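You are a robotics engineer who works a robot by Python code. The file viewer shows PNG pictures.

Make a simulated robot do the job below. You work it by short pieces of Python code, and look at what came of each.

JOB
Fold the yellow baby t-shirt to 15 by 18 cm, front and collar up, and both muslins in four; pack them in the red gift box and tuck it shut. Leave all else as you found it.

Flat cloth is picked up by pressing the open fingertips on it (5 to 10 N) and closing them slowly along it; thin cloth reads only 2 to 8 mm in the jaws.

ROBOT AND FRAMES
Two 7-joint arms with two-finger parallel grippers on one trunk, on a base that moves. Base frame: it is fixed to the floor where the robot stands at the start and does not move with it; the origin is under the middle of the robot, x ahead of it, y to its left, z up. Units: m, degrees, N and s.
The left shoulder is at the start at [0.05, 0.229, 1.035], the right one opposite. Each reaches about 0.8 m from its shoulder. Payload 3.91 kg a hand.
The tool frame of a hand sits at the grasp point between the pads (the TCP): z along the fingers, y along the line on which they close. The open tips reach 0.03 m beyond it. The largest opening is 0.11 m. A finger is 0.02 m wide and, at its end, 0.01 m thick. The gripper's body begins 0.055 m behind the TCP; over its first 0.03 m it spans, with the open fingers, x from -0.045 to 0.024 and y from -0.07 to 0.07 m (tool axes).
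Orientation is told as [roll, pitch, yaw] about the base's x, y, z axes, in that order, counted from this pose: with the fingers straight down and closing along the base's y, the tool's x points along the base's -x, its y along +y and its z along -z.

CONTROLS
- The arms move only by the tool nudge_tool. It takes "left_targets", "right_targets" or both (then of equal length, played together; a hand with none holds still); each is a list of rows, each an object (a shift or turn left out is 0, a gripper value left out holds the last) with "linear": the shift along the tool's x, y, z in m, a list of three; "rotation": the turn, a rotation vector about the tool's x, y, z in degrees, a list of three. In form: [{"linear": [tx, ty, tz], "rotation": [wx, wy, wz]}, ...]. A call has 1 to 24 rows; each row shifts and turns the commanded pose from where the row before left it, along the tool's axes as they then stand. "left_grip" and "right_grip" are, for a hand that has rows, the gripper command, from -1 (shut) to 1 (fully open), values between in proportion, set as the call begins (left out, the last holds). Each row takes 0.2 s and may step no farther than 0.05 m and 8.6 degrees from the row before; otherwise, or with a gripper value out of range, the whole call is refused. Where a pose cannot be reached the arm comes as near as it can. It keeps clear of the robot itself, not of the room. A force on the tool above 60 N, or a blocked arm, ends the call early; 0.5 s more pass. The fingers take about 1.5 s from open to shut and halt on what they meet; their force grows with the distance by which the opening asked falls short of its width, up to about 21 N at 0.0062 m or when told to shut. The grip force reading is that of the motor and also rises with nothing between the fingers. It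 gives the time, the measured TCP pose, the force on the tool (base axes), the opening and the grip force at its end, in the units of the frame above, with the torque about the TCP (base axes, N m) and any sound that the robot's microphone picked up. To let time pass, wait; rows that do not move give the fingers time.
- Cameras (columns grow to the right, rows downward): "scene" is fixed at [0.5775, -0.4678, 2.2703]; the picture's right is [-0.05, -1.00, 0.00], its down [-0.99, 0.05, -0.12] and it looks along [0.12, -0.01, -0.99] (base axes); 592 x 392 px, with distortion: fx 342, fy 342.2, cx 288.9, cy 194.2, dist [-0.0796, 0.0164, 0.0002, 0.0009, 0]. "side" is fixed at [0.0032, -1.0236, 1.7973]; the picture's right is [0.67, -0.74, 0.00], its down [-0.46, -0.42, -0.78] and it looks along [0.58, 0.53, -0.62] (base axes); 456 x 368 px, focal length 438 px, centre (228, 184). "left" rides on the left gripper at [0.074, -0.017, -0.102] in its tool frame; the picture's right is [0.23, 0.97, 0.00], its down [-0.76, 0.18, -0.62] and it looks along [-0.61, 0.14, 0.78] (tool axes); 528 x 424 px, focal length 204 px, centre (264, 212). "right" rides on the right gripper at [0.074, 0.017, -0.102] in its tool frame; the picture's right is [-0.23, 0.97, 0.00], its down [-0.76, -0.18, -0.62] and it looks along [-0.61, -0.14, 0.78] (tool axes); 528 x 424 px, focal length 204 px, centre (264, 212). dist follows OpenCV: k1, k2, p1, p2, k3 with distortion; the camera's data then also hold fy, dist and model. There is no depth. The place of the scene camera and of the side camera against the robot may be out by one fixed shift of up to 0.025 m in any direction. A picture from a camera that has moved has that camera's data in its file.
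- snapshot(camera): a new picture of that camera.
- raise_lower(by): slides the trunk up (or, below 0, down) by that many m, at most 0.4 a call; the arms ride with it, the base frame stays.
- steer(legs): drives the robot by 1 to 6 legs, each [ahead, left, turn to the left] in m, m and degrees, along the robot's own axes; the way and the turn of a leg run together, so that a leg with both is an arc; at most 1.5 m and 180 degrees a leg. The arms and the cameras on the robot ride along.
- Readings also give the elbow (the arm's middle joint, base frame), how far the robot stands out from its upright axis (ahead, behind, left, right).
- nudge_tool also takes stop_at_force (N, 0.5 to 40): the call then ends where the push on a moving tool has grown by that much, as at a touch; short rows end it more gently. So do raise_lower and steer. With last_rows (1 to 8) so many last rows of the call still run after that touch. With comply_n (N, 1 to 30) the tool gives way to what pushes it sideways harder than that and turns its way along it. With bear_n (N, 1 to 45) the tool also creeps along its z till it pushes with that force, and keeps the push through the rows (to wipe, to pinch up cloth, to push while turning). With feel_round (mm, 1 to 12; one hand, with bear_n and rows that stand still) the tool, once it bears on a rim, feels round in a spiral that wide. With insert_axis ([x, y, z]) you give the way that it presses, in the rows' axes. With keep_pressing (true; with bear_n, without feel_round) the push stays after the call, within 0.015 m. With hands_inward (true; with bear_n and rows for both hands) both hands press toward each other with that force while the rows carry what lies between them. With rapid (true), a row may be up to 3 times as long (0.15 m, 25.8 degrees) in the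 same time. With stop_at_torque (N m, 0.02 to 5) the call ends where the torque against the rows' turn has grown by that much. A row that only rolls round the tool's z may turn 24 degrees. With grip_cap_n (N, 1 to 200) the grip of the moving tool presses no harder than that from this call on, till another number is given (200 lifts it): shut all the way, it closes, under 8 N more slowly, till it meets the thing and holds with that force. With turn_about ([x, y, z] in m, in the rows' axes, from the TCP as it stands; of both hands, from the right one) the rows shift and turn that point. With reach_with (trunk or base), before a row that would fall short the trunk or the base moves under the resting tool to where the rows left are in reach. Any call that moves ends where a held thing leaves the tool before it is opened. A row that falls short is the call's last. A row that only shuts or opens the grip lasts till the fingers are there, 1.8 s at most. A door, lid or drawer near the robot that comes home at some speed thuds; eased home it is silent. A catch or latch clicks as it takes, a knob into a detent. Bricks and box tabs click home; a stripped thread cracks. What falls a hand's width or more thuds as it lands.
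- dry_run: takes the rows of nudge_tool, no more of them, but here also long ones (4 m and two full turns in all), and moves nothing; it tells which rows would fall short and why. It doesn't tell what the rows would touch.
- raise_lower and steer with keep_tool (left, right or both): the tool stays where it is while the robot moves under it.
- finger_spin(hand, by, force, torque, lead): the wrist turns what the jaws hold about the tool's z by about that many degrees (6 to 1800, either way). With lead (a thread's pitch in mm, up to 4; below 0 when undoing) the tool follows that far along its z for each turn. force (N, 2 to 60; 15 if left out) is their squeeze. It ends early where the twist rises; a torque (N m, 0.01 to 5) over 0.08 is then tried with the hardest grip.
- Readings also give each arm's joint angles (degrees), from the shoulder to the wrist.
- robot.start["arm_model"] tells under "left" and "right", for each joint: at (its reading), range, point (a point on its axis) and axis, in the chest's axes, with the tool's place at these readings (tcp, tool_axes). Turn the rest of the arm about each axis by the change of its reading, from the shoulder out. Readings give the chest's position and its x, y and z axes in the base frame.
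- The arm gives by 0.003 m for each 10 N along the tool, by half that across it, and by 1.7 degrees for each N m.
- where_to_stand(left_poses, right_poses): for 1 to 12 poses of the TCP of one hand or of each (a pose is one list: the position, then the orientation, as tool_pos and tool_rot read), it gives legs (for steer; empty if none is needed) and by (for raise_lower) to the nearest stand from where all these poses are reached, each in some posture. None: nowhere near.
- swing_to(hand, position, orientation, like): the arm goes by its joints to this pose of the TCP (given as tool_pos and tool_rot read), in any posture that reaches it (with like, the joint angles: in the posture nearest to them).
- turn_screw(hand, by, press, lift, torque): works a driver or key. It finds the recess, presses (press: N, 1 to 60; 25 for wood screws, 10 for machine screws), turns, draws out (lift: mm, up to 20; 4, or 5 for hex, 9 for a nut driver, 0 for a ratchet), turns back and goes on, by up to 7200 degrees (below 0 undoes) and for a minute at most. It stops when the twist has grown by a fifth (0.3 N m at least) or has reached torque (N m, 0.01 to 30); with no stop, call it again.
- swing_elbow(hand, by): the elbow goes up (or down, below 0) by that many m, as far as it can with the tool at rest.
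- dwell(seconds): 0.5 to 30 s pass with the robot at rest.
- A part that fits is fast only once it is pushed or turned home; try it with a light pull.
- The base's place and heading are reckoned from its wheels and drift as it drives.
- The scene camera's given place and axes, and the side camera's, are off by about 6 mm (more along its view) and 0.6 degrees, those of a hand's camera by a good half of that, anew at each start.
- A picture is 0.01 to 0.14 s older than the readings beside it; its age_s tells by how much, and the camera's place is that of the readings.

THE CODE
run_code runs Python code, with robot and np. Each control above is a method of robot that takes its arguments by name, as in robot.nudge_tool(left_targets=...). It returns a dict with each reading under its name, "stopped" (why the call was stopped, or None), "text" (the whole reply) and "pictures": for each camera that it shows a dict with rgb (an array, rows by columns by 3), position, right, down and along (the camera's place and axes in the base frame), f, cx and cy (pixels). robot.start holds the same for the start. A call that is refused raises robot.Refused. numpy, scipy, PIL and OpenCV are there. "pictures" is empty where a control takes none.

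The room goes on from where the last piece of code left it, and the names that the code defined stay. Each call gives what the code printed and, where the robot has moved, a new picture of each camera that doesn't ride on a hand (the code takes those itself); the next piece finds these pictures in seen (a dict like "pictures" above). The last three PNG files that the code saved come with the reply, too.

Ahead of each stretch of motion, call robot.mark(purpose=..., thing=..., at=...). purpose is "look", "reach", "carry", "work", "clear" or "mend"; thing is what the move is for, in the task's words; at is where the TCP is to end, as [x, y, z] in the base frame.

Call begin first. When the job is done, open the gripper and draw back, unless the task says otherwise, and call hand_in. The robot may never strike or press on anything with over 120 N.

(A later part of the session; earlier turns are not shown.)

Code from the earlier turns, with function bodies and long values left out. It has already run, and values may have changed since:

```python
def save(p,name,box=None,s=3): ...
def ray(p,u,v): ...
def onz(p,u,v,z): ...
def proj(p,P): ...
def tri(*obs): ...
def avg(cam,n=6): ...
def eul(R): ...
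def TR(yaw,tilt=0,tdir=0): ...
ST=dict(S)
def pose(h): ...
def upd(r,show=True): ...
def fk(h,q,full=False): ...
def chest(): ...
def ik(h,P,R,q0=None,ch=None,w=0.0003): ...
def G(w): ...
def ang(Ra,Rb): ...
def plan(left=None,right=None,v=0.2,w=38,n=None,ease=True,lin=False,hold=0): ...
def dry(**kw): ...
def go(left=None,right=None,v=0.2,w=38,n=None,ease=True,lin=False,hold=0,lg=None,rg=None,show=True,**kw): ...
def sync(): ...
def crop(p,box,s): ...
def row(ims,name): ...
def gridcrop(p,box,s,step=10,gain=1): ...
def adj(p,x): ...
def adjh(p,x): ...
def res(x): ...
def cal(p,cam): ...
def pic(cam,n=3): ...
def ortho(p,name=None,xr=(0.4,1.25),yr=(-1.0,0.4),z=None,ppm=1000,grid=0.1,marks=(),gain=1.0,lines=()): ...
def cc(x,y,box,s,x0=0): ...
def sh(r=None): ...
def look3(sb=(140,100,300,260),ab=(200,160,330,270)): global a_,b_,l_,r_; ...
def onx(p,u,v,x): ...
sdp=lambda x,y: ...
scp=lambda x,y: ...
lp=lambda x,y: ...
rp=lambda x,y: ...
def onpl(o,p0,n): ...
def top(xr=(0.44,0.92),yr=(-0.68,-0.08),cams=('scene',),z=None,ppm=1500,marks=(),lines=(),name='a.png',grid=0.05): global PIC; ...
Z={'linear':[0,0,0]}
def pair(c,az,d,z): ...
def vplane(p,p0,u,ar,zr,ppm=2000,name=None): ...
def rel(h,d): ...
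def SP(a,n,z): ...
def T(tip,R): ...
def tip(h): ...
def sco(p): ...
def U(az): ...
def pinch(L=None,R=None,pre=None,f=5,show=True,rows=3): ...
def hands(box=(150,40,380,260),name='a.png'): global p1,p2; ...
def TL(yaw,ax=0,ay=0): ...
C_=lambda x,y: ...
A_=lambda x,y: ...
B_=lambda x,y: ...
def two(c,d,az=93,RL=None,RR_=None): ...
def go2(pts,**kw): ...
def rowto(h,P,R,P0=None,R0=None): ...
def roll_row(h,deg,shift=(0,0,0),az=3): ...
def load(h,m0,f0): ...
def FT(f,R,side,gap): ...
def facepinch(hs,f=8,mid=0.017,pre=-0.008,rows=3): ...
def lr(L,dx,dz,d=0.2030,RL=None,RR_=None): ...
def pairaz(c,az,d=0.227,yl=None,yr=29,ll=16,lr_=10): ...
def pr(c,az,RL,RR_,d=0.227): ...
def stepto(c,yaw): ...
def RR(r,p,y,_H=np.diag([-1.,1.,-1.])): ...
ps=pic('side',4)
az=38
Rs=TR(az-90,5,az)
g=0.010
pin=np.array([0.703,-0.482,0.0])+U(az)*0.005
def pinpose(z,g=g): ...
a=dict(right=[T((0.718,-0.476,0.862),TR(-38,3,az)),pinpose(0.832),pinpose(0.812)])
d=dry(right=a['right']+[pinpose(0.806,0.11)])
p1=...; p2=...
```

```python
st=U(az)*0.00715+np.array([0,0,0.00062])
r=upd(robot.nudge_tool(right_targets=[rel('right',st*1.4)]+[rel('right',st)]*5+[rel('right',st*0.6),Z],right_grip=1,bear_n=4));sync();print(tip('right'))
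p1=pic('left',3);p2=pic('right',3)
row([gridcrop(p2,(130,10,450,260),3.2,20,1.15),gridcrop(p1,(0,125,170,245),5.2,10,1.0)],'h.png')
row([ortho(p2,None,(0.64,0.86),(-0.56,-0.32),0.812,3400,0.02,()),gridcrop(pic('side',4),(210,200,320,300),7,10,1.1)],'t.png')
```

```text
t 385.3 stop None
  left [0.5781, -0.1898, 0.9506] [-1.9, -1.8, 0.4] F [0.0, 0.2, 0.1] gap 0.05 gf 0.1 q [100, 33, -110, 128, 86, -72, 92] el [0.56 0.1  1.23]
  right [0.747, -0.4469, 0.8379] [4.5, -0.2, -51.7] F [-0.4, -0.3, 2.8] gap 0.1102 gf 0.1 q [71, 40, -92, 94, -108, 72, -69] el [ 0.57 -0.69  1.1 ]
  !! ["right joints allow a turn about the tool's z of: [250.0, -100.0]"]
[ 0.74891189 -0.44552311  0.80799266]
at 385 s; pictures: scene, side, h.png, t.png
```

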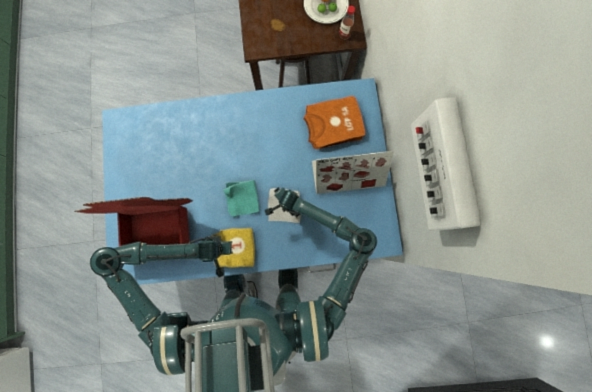

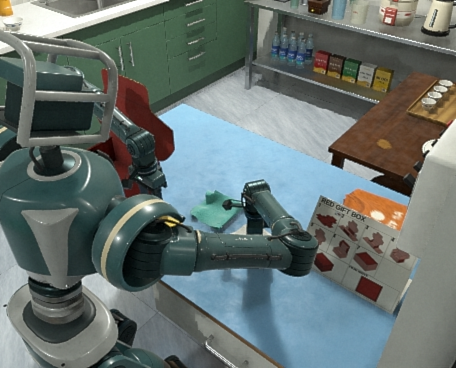

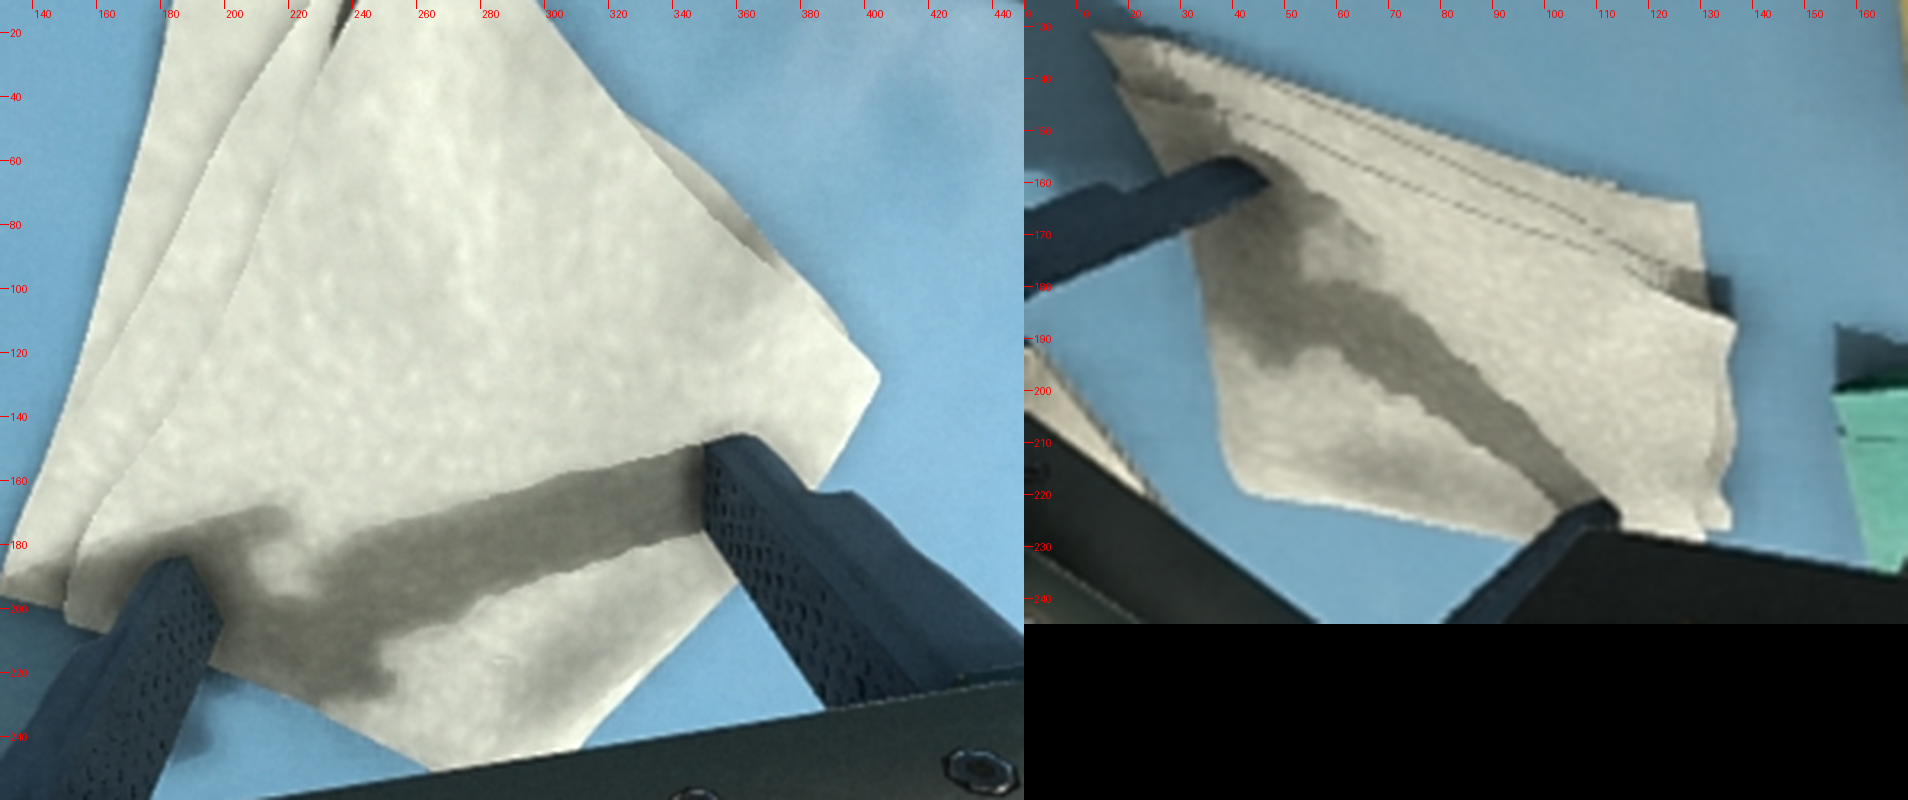

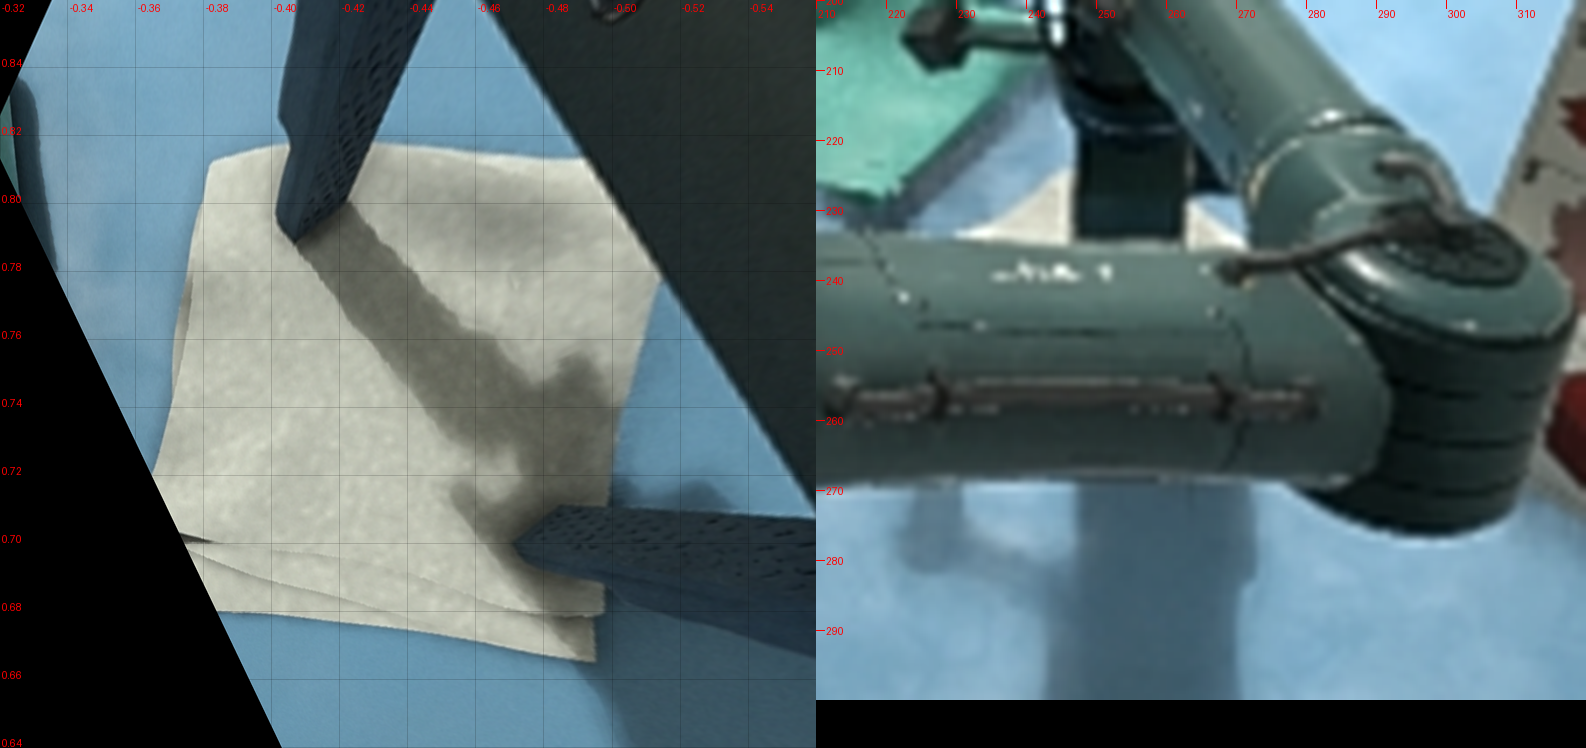

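```python
top((0.66,0.92),(-0.38,-0.12),('scene','left'),z=0.812,ppm=3000,name='t.png',grid=0.02)
ps=pic('side',6);p1=PIC['left']
row([gridcrop(ps,(180,180,255,240),13,5,1.1),gridcrop(p1,(140,170,300,270),5.5,10,1.0)],'h.png')
```

```text
at 385 s; pictures: t.png, h.png
```

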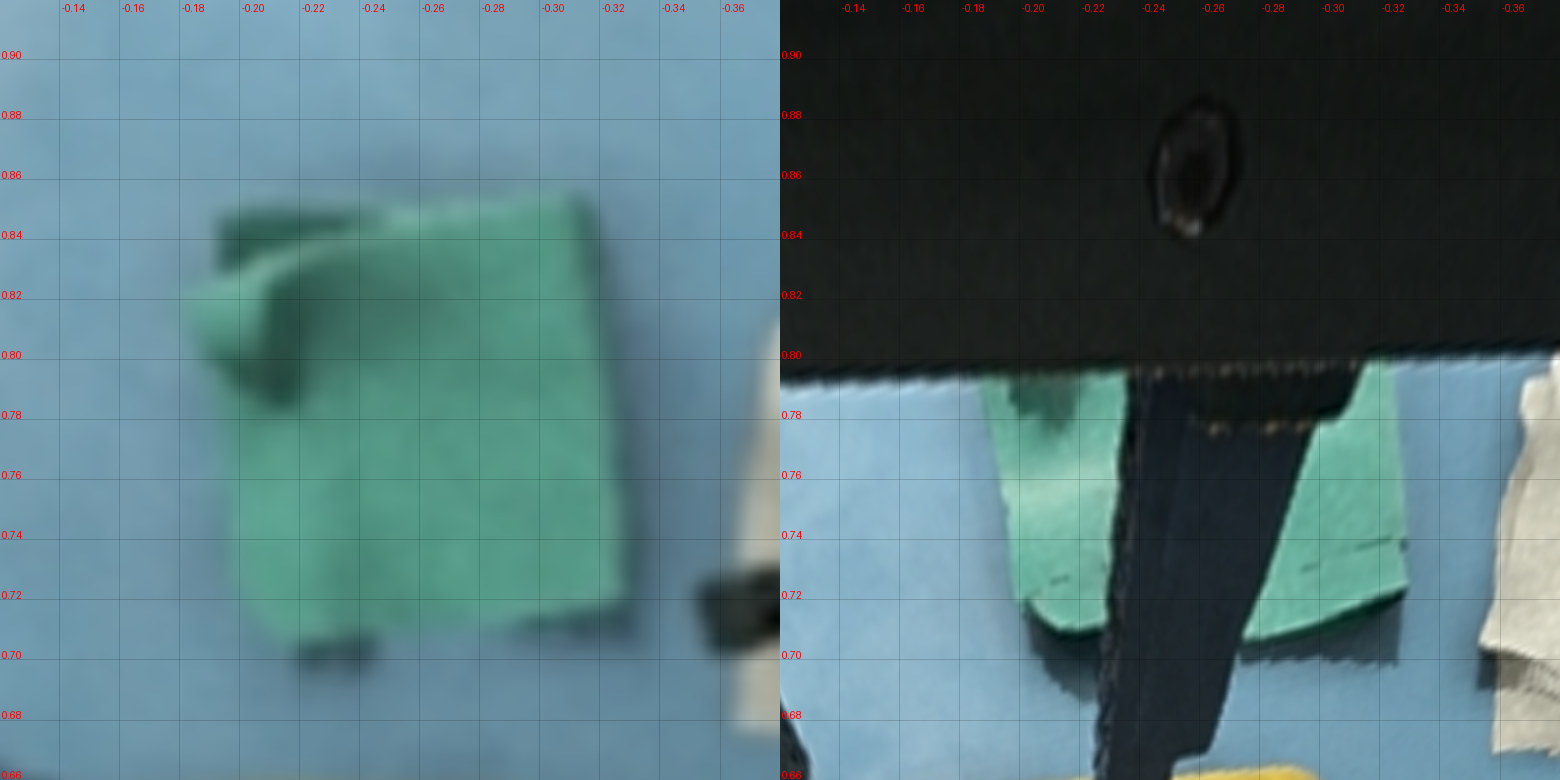

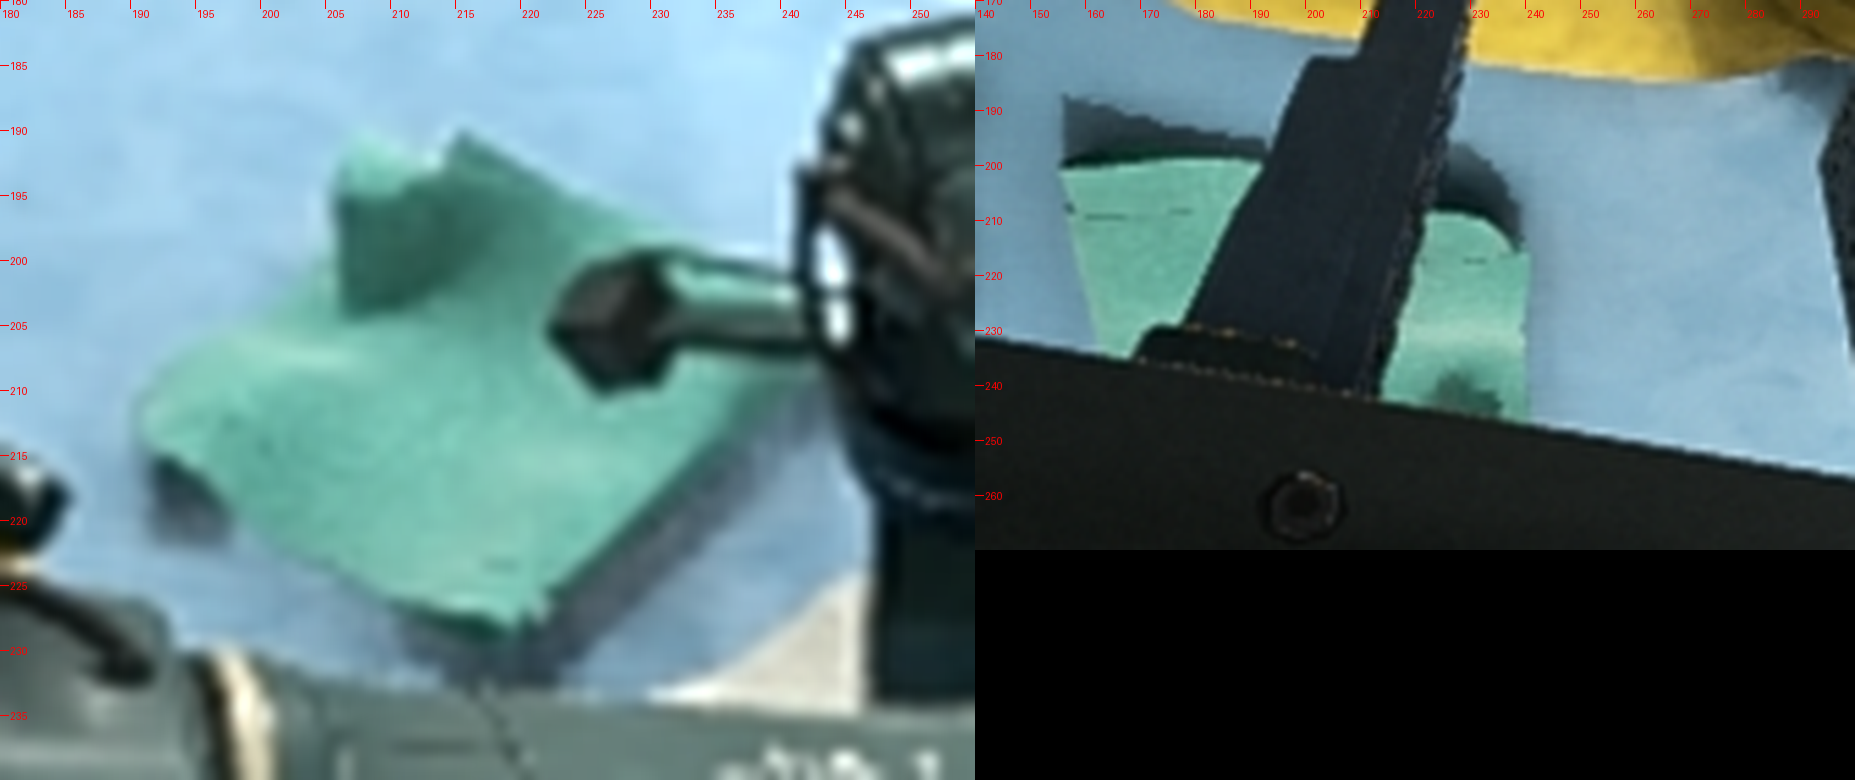

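```python
az=42;Rs=TR(az-90,4,az);g=0.030
pin=np.array([0.768,-0.277,0.0])
a=dict(right=[T((0.752,-0.44,0.835),TR(-51,5,38)),T((0.765,-0.37,0.865),TR(-50,4,40)),FT((pin[0],pin[1]-0.01,0.845),Rs,-1,g),FT((pin[0],pin[1],0.812),Rs,-1,g)])
d=dry(right=a['right']+[FT((pin[0],pin[1],0.804),Rs,-1,0.11)])
if 'every row' in d['text']:
    robot.mark(purpose='work',thing='green muslin, smoothing its curled corner',at=[0.807,-0.242,0.838])
    go(right=a['right'][:1],n=2,show=False)
    go(right=a['right'][1:],v=0.13,rg=g,show=False)
    upd(robot.nudge_tool(right_targets=[rel('right',[0,0,-0.006])]+[Z]*2,bear_n=4),False);sync();print(tip('right'),ST['right_finger_gap'])
    pa=pic('right',2)
    st=U(az)*0.00715+np.array([0,0,0.0005])
    r=upd(robot.nudge_tool(right_targets=[rel('right',st*1.4)]+[rel('right',st)]*4+[rel('right',st*0.2),Z],right_grip=1,bear_n=4));sync();print(tip('right'))
    p2=pic('right',3)
    row([gridcrop(pa,(130,10,450,260),2.9,20,1.15),gridcrop(p2,(130,10,450,260),2.9,20,1.15)],'h.png')
    top((0.64,0.90),(-0.56,-0.14),('scene','left'),z=0.812,ppm=2200,name='t.png',grid=0.02)
```

```text
dry 8 rows: every row is in reach
[ 0.78015762 -0.26740243  0.80337308] 0.0302
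t 390.6 stop None
  left [0.578, -0.1899, 0.9507] [-1.9, -1.8, 0.4] F [0.0, 0.4, 0.2] gap 0.05 gf 0.0 q [100, 33, -110, 128, 86, -72, 92] el [0.56 0.1  1.23]
  right [0.8072, -0.2421, 0.8367] [3.8, 0.1, -48.1] F [-0.6, -0.6, 4.0] gap 0.1098 gf 0.3 q [72, -1, -91, 50, -104, 75, -76] el [ 0.62 -0.48  1.09]
  !! ["right joints allow a turn about the tool's z of: [250.0, -90.0]"]
[ 0.80864496 -0.24073332  0.806766  ]
at 391 s; pictures: scene, side, h.png, t.png
```

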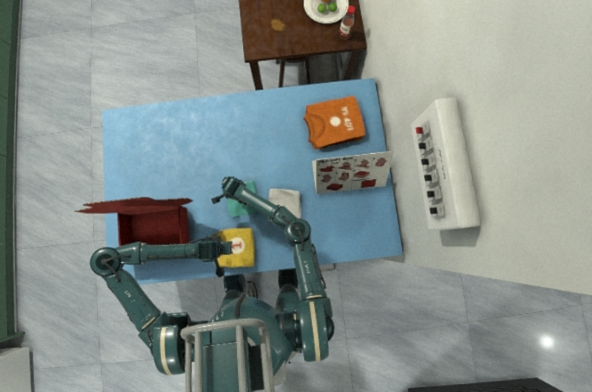

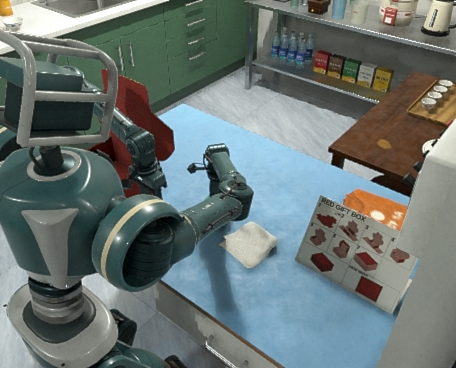

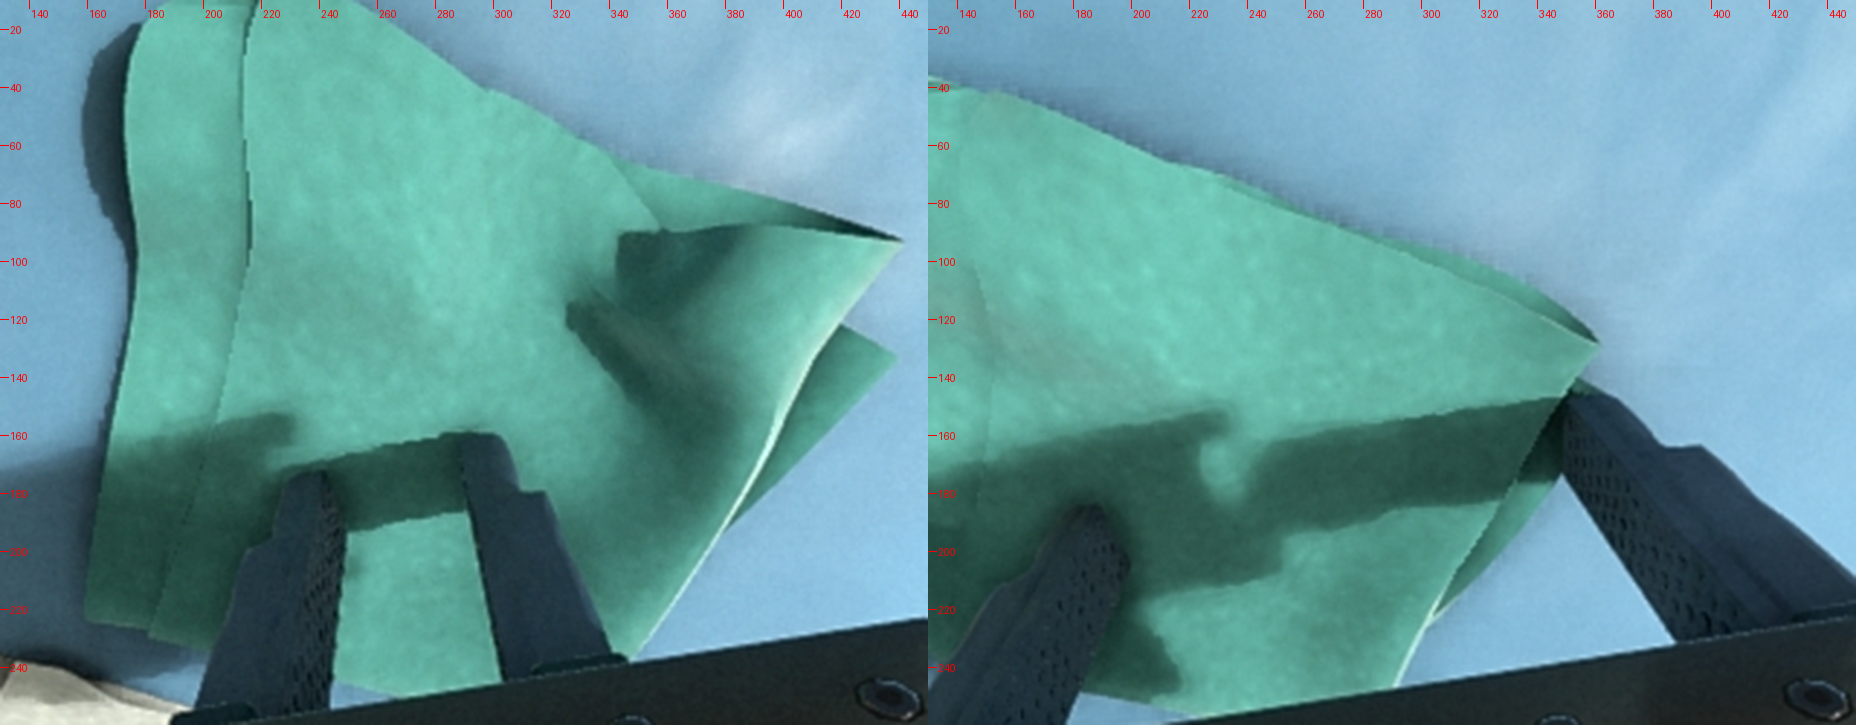

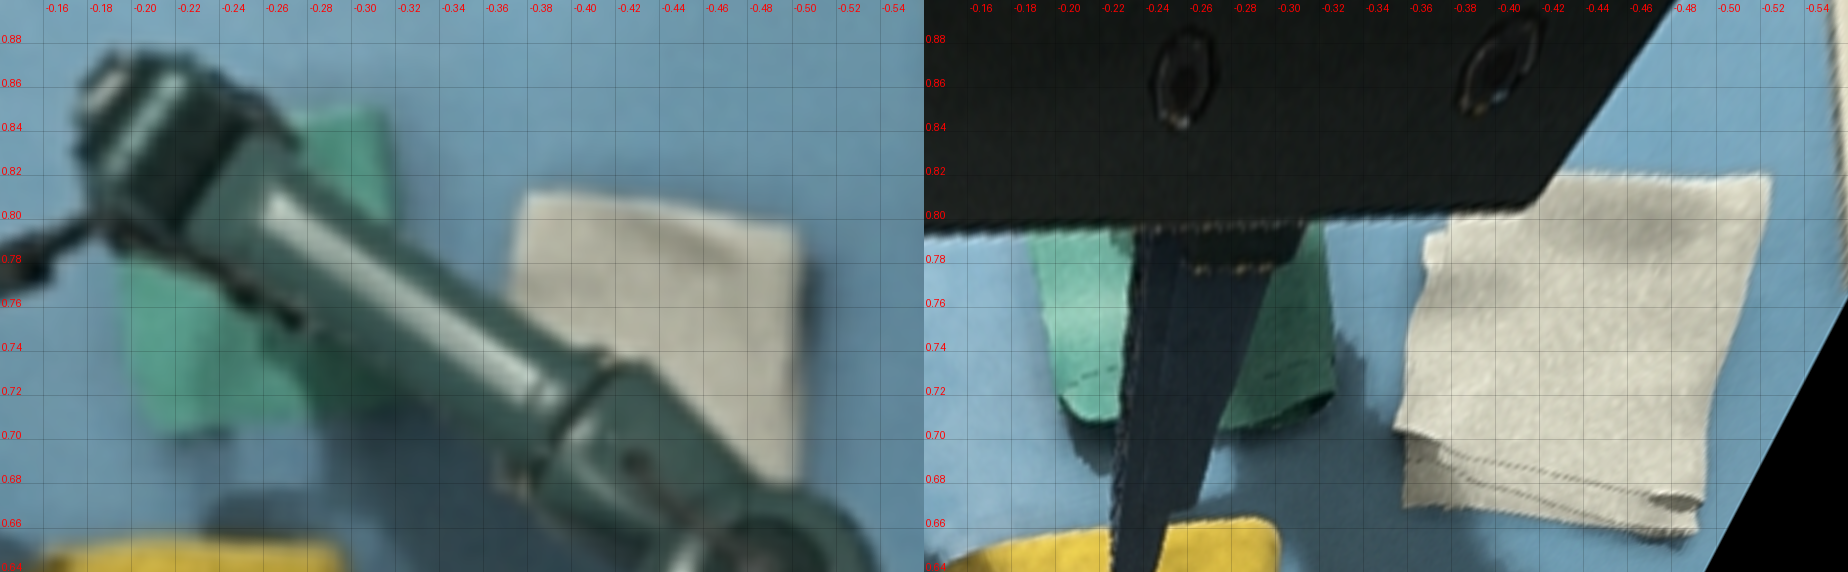

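```python
a=dict(right=[T((0.805,-0.245,0.84),TR(-47,4,42)),T((0.785,-0.31,0.878),TL(-36,0,0)),T((0.755,-0.42,0.885),TL(-18,0,0)),T((0.738,-0.485,0.875),TL(-6,0,-2))],
       left=[T((0.578,-0.195,0.92),TL(0,-2,2)),T((0.577,-0.215,0.912),TL(0,-1,1)),T((0.575,-0.262,0.888),TL(0,0,-2)),T((0.574,-0.284,0.865),TL(0,0,-4))])
d=dry(**a)
if 'every row' in d['text']:
    robot.mark(purpose='reach',thing='yellow t-shirt',at=[0.574,-0.286,0.895])
    go(right=a['right'][:1],n=2,show=False)
    r=go(right=a['right'][1:],left=a['left'][1:],v=0.14,rg=0.04,lg=0.046)
    top((0.46,0.70),(-0.36,-0.08),('left','scene'),z=0.815,ppm=3000,name='t.png',grid=0.02)
    hands((60,0,470,280),'h.png')
```

```text
dry 9 rows: every row is in reach
t 394.8 stop None
  left [0.5748, -0.2852, 0.8956] [4.0, 0.1, 0.0] F [-0.2, 0.2, -0.1] gap 0.0461 gf 0.1 q [93, 9, -111, 112, 85, -74, 100] el [ 0.61 -0.02  1.19]
  right [0.7372, -0.4862, 0.9052] [1.8, 0.1, -6.0] F [0.1, 0.2, -0.1] gap 0.0403 gf 0.1 q [78, 48, -90, 100, -98, 81, -119] el [ 0.55 -0.73  1.14]
  !! ["left joints allow a turn about the tool's z of: [270.0, -70.0]", "right joints allow a turn about the tool's z of: [290.0, -50.0]"]
at 395 s; pictures: scene, side, t.png, h.png
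```

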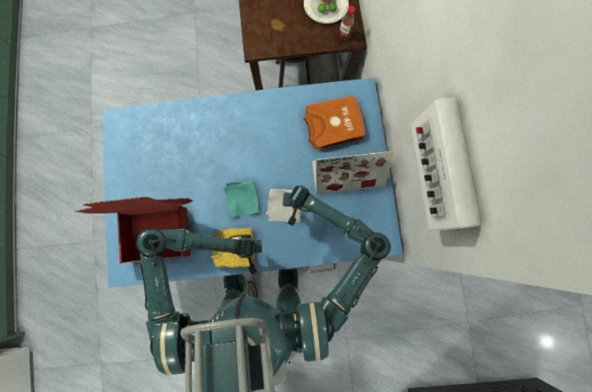

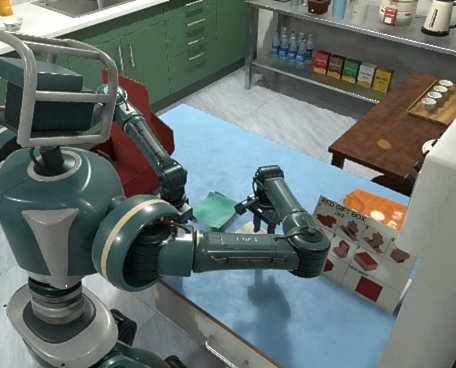

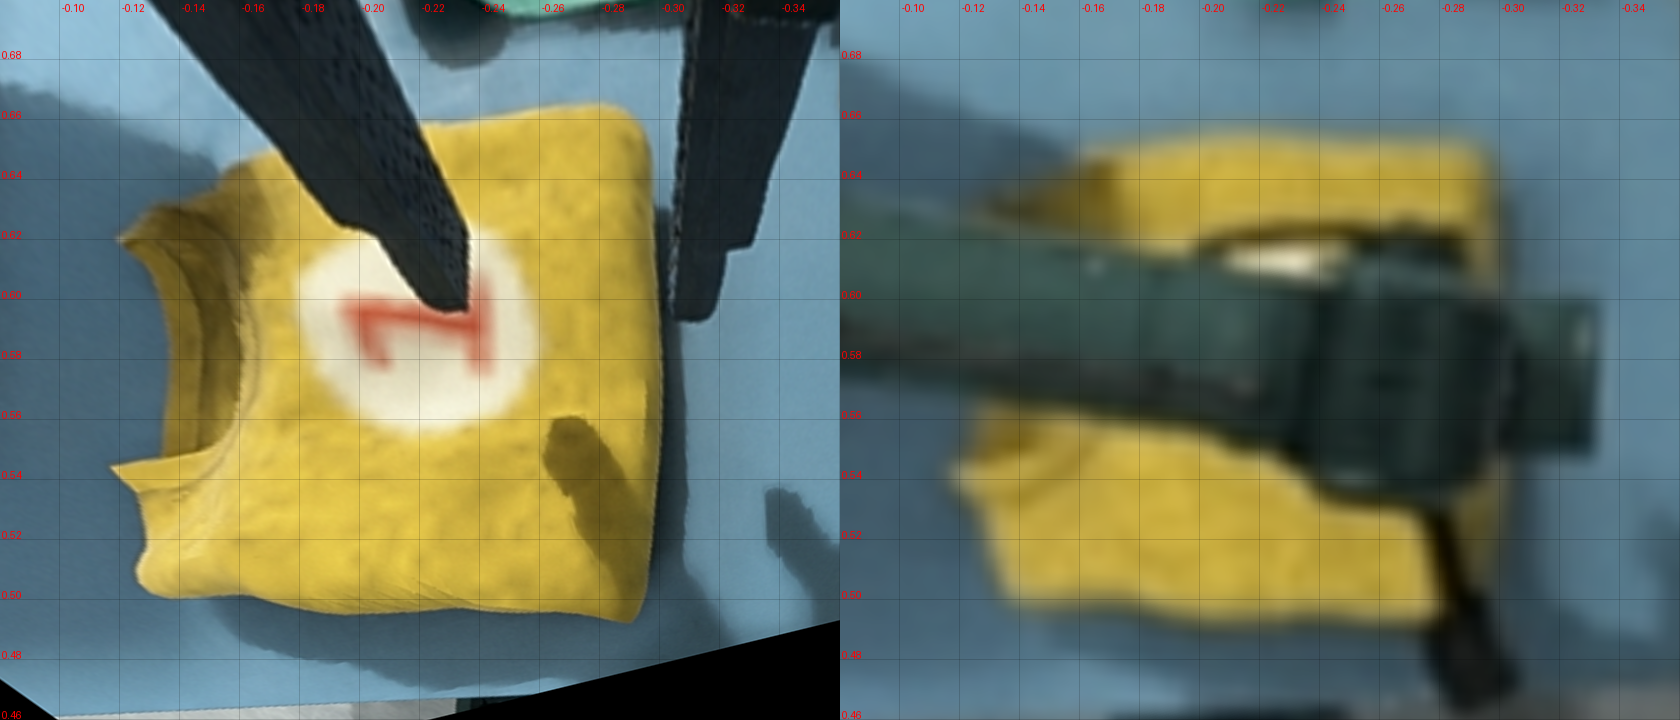

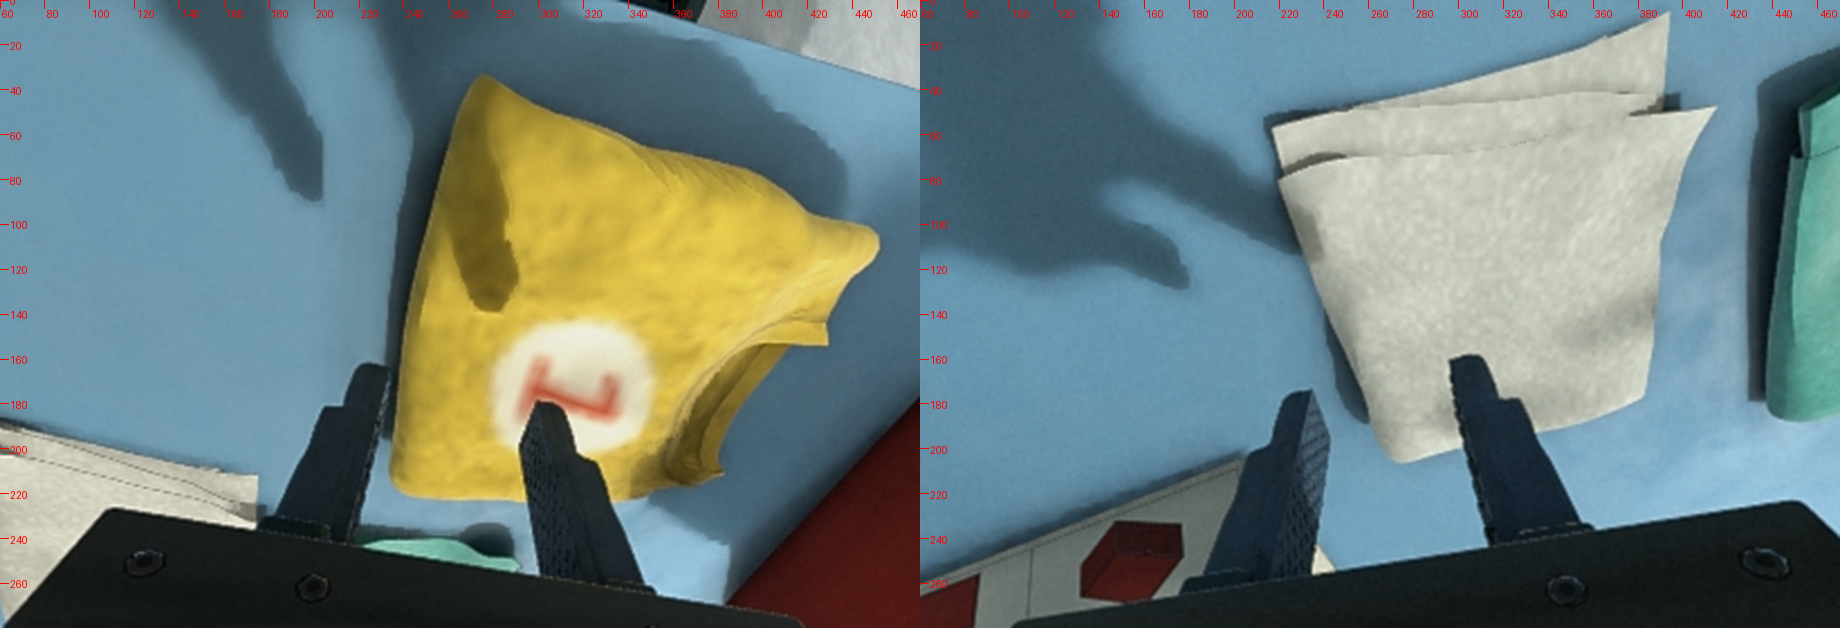

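```python
carry=[T((0.575,-0.255,0.86),TL(0,0,-6)),T((0.578,-0.19,0.95),TL(0,0,-10)),T((0.59,-0.135,1.05),TL(1,0,-10)),T((0.615,-0.06,1.10),TL(2,0,-10)),T((0.648,0.06,1.10),TL(3,0,-12)),T((0.648,0.125,1.04),TL(3,0,-15)),T((0.648,0.135,0.965),TL(3,0,-18)),T((0.65,0.085,0.90),TL(3,0,-10)),T((0.652,0.04,0.835),TL(3,0,10)),T((0.652,0.035,0.818),TL(3,0,14))]
d=dry(left=[T((0.575,-0.28,0.806),TL(0,0,-4))]+carry)
q=None
for w in carry:
    o=ik('left',*w,q0=q);q=o[0];print(o)
```

```text
dry 25 rows: every row is in reach
(array([  93.,   12., -113.,  114.,   84.,  -74.,   99.]), 0.0, 0.0, array([ 0.6 , -0.  ,  1.19]))
(array([ 105.,   24., -107.,  123.,   96.,  -83.,   93.]), 0.0, 0.0, array([0.58, 0.06, 1.25]))
(array([ 115.,   37., -100.,  124.,  108.,  -94.,   82.]), 0.0, 0.0, array([0.53, 0.12, 1.29]))
(array([ 120.,   49.,  -98.,  119.,  110., -103.,   67.]), 0.0, 0.0, array([0.48, 0.17, 1.29]))
(array([ 120.,   63., -102.,  110.,   99., -108.,   46.]), 0.0, 0.0, array([0.43, 0.21, 1.26]))
(array([ 115.,   71., -107.,  111.,   88., -102.,   37.]), 0.0, 0.0, array([0.39, 0.23, 1.23]))
(array([ 108.,   71., -112.,  112.,   79.,  -94.,   40.]), 0.0, 0.0, array([0.4 , 0.23, 1.21]))
(array([  99.,   68., -114.,  112.,   80.,  -81.,   46.]), 0.0, 0.0, array([0.42, 0.22, 1.2 ]))
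(array([  88.,   68., -113.,  105.,   92.,  -61.,   35.]), 0.0, 0.0, array([0.42, 0.22, 1.17]))
(array([  85.,   68., -113.,  102.,   96.,  -57.,   30.]), 0.0, 0.0, array([0.42, 0.22, 1.16]))
at 395 s; pictures: scene, side
```

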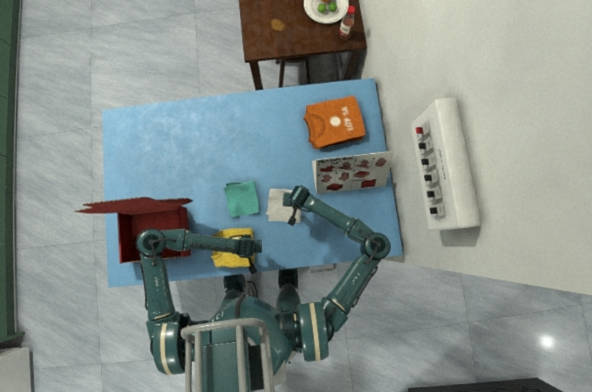

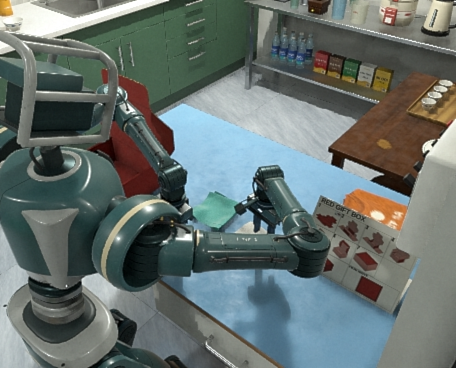

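```python
sync()
go(left=[T((0.575,-0.2875,0.812),TL(0,0,-4))],v=0.08,rg=None,lg=0.043,show=False)
m0=np.array(ST['left_moment']);f0=np.array(ST['left_ft_force'])
upd(robot.nudge_tool(left_targets=[rel('left',[0,0,-0.006])]+[Z]*3,bear_n=6),False);sync();print(ST['left_tool_rot'],load('left',m0,f0),tip('left'))
pa=pic('left',2)
r=upd(robot.nudge_tool(left_targets=[rel('left',[0,0.005,-0.001])]*2+[Z]*4,left_grip=-1,bear_n=6));sync();print(tip('left'))
pb=pic('left',2)
row([gridcrop(pa,(190,40,420,260),4,20,1.1),gridcrop(pb,(190,40,420,260),4,20,1.1)],'h.png')
```

```text
[4.2, 0.0, 0.0] (array([0.0066, 0.0346]), array([-0.1,  0.2,  5. ])) [ 0.574      -0.28770285  0.80198057]
t 398.9 stop None
  left [0.5746, -0.2803, 0.8325] [3.9, -0.1, -0.1] F [-0.4, -0.6, 6.0] gap 0.0065 gf 20.7 q [86, 8, -117, 108, 77, -70, 100] el [ 0.61 -0.02  1.15]
  right [0.7369, -0.4861, 0.9053] [1.9, 0.1, -5.9] F [0.0, 0.1, -0.1] gap 0.0403 gf 0.1 q [78, 48, -90, 100, -98, 81, -119] el [ 0.55 -0.73  1.14]
  !! ["left joints allow a turn about the tool's z of: [270.0, -100.0]"]
[ 0.5746558  -0.27825964  0.80256952]
at 399 s; pictures: scene, side, h.png
```

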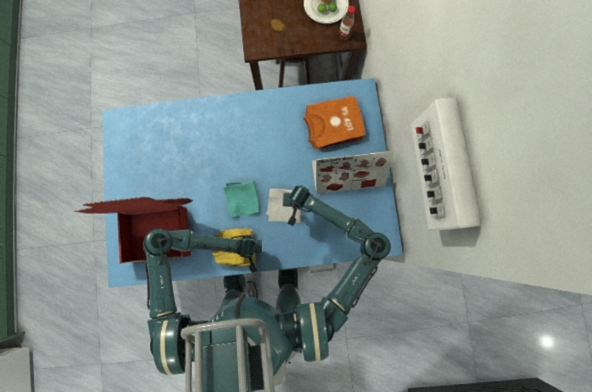

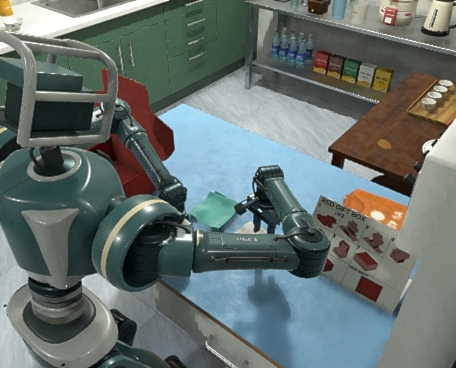

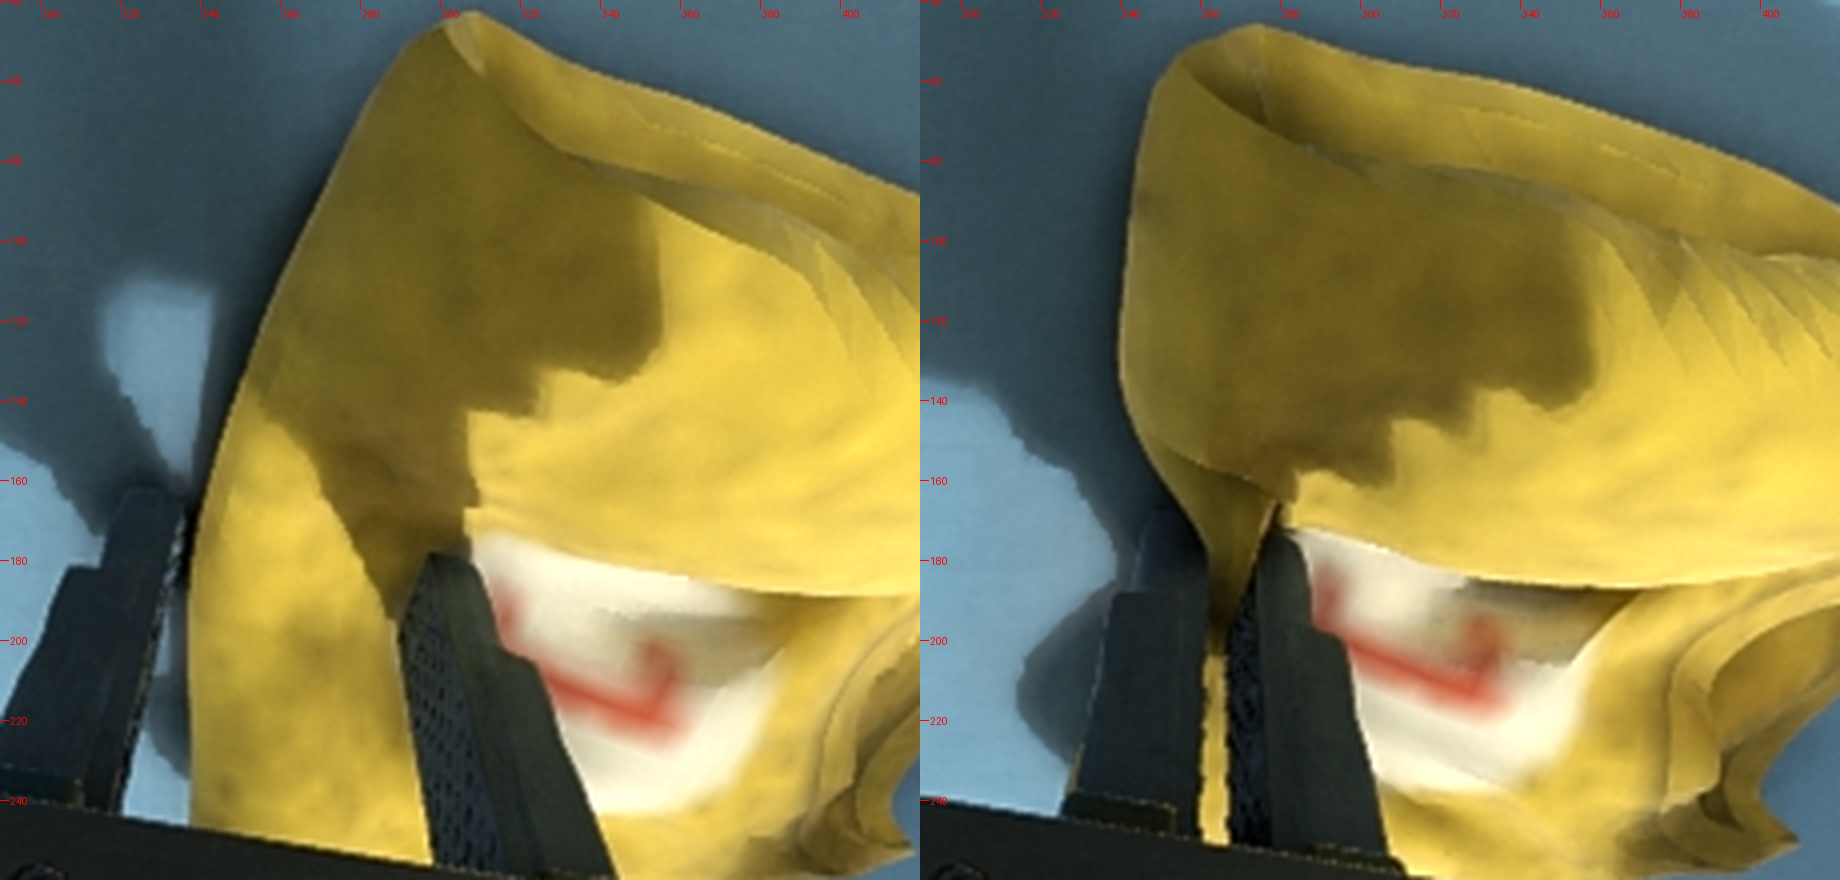

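```python
robot.mark(purpose='carry',thing='yellow t-shirt',at=[0.648,0.035,0.848])
a=dict(left=[T((0.575,-0.262,0.86),TL(0,0,-6)),T((0.578,-0.215,0.95),TL(0,0,-9)),T((0.588,-0.175,1.04),TL(1,0,-10)),T((0.60,-0.14,1.09),TL(2,0,-10))])
d=dry(**a)
if 'every row' in d['text']:
    r=go(**a,v=0.13);print(tip('left'))
    p1=pic('left',3);p2=pic('right',3);ps=pic('side',4);pc=pic('scene',4)
    row([gridcrop(p1,(120,20,440,260),3.2,20,1.1),gridcrop(ps,(110,130,230,260),6,10,1.2)],'h.png')
    row([gridcrop(p2,(330,0,528,260),3.2,20,1.1),gridcrop(pc,(110,180,270,290),7,10,1.2)],'t.png')
```

```text
dry 10 rows: every row is in reach
t 402.3 stop None
  left [0.5996, -0.1449, 1.1181] [10.3, -0.3, 2.1] F [-0.4, 0.0, -0.8] gap 0.0061 gf 21.0 q [117, 36, -95, 119, 112, -99, 81] el [0.53 0.11 1.3 ]
  right [0.7372, -0.4862, 0.9052] [1.9, 0.1, -6.0] F [0.1, -0.1, -0.1] gap 0.0403 gf 0.1 q [78, 48, -90, 100, -98, 81, -119] el [ 0.55 -0.73  1.14]
  !! ["left joints allow a turn about the tool's z of: [250.0, -120.0]"]
[ 0.59955788 -0.13953387  1.08858385]
at 404 s; pictures: scene, side, h.png, t.png
```

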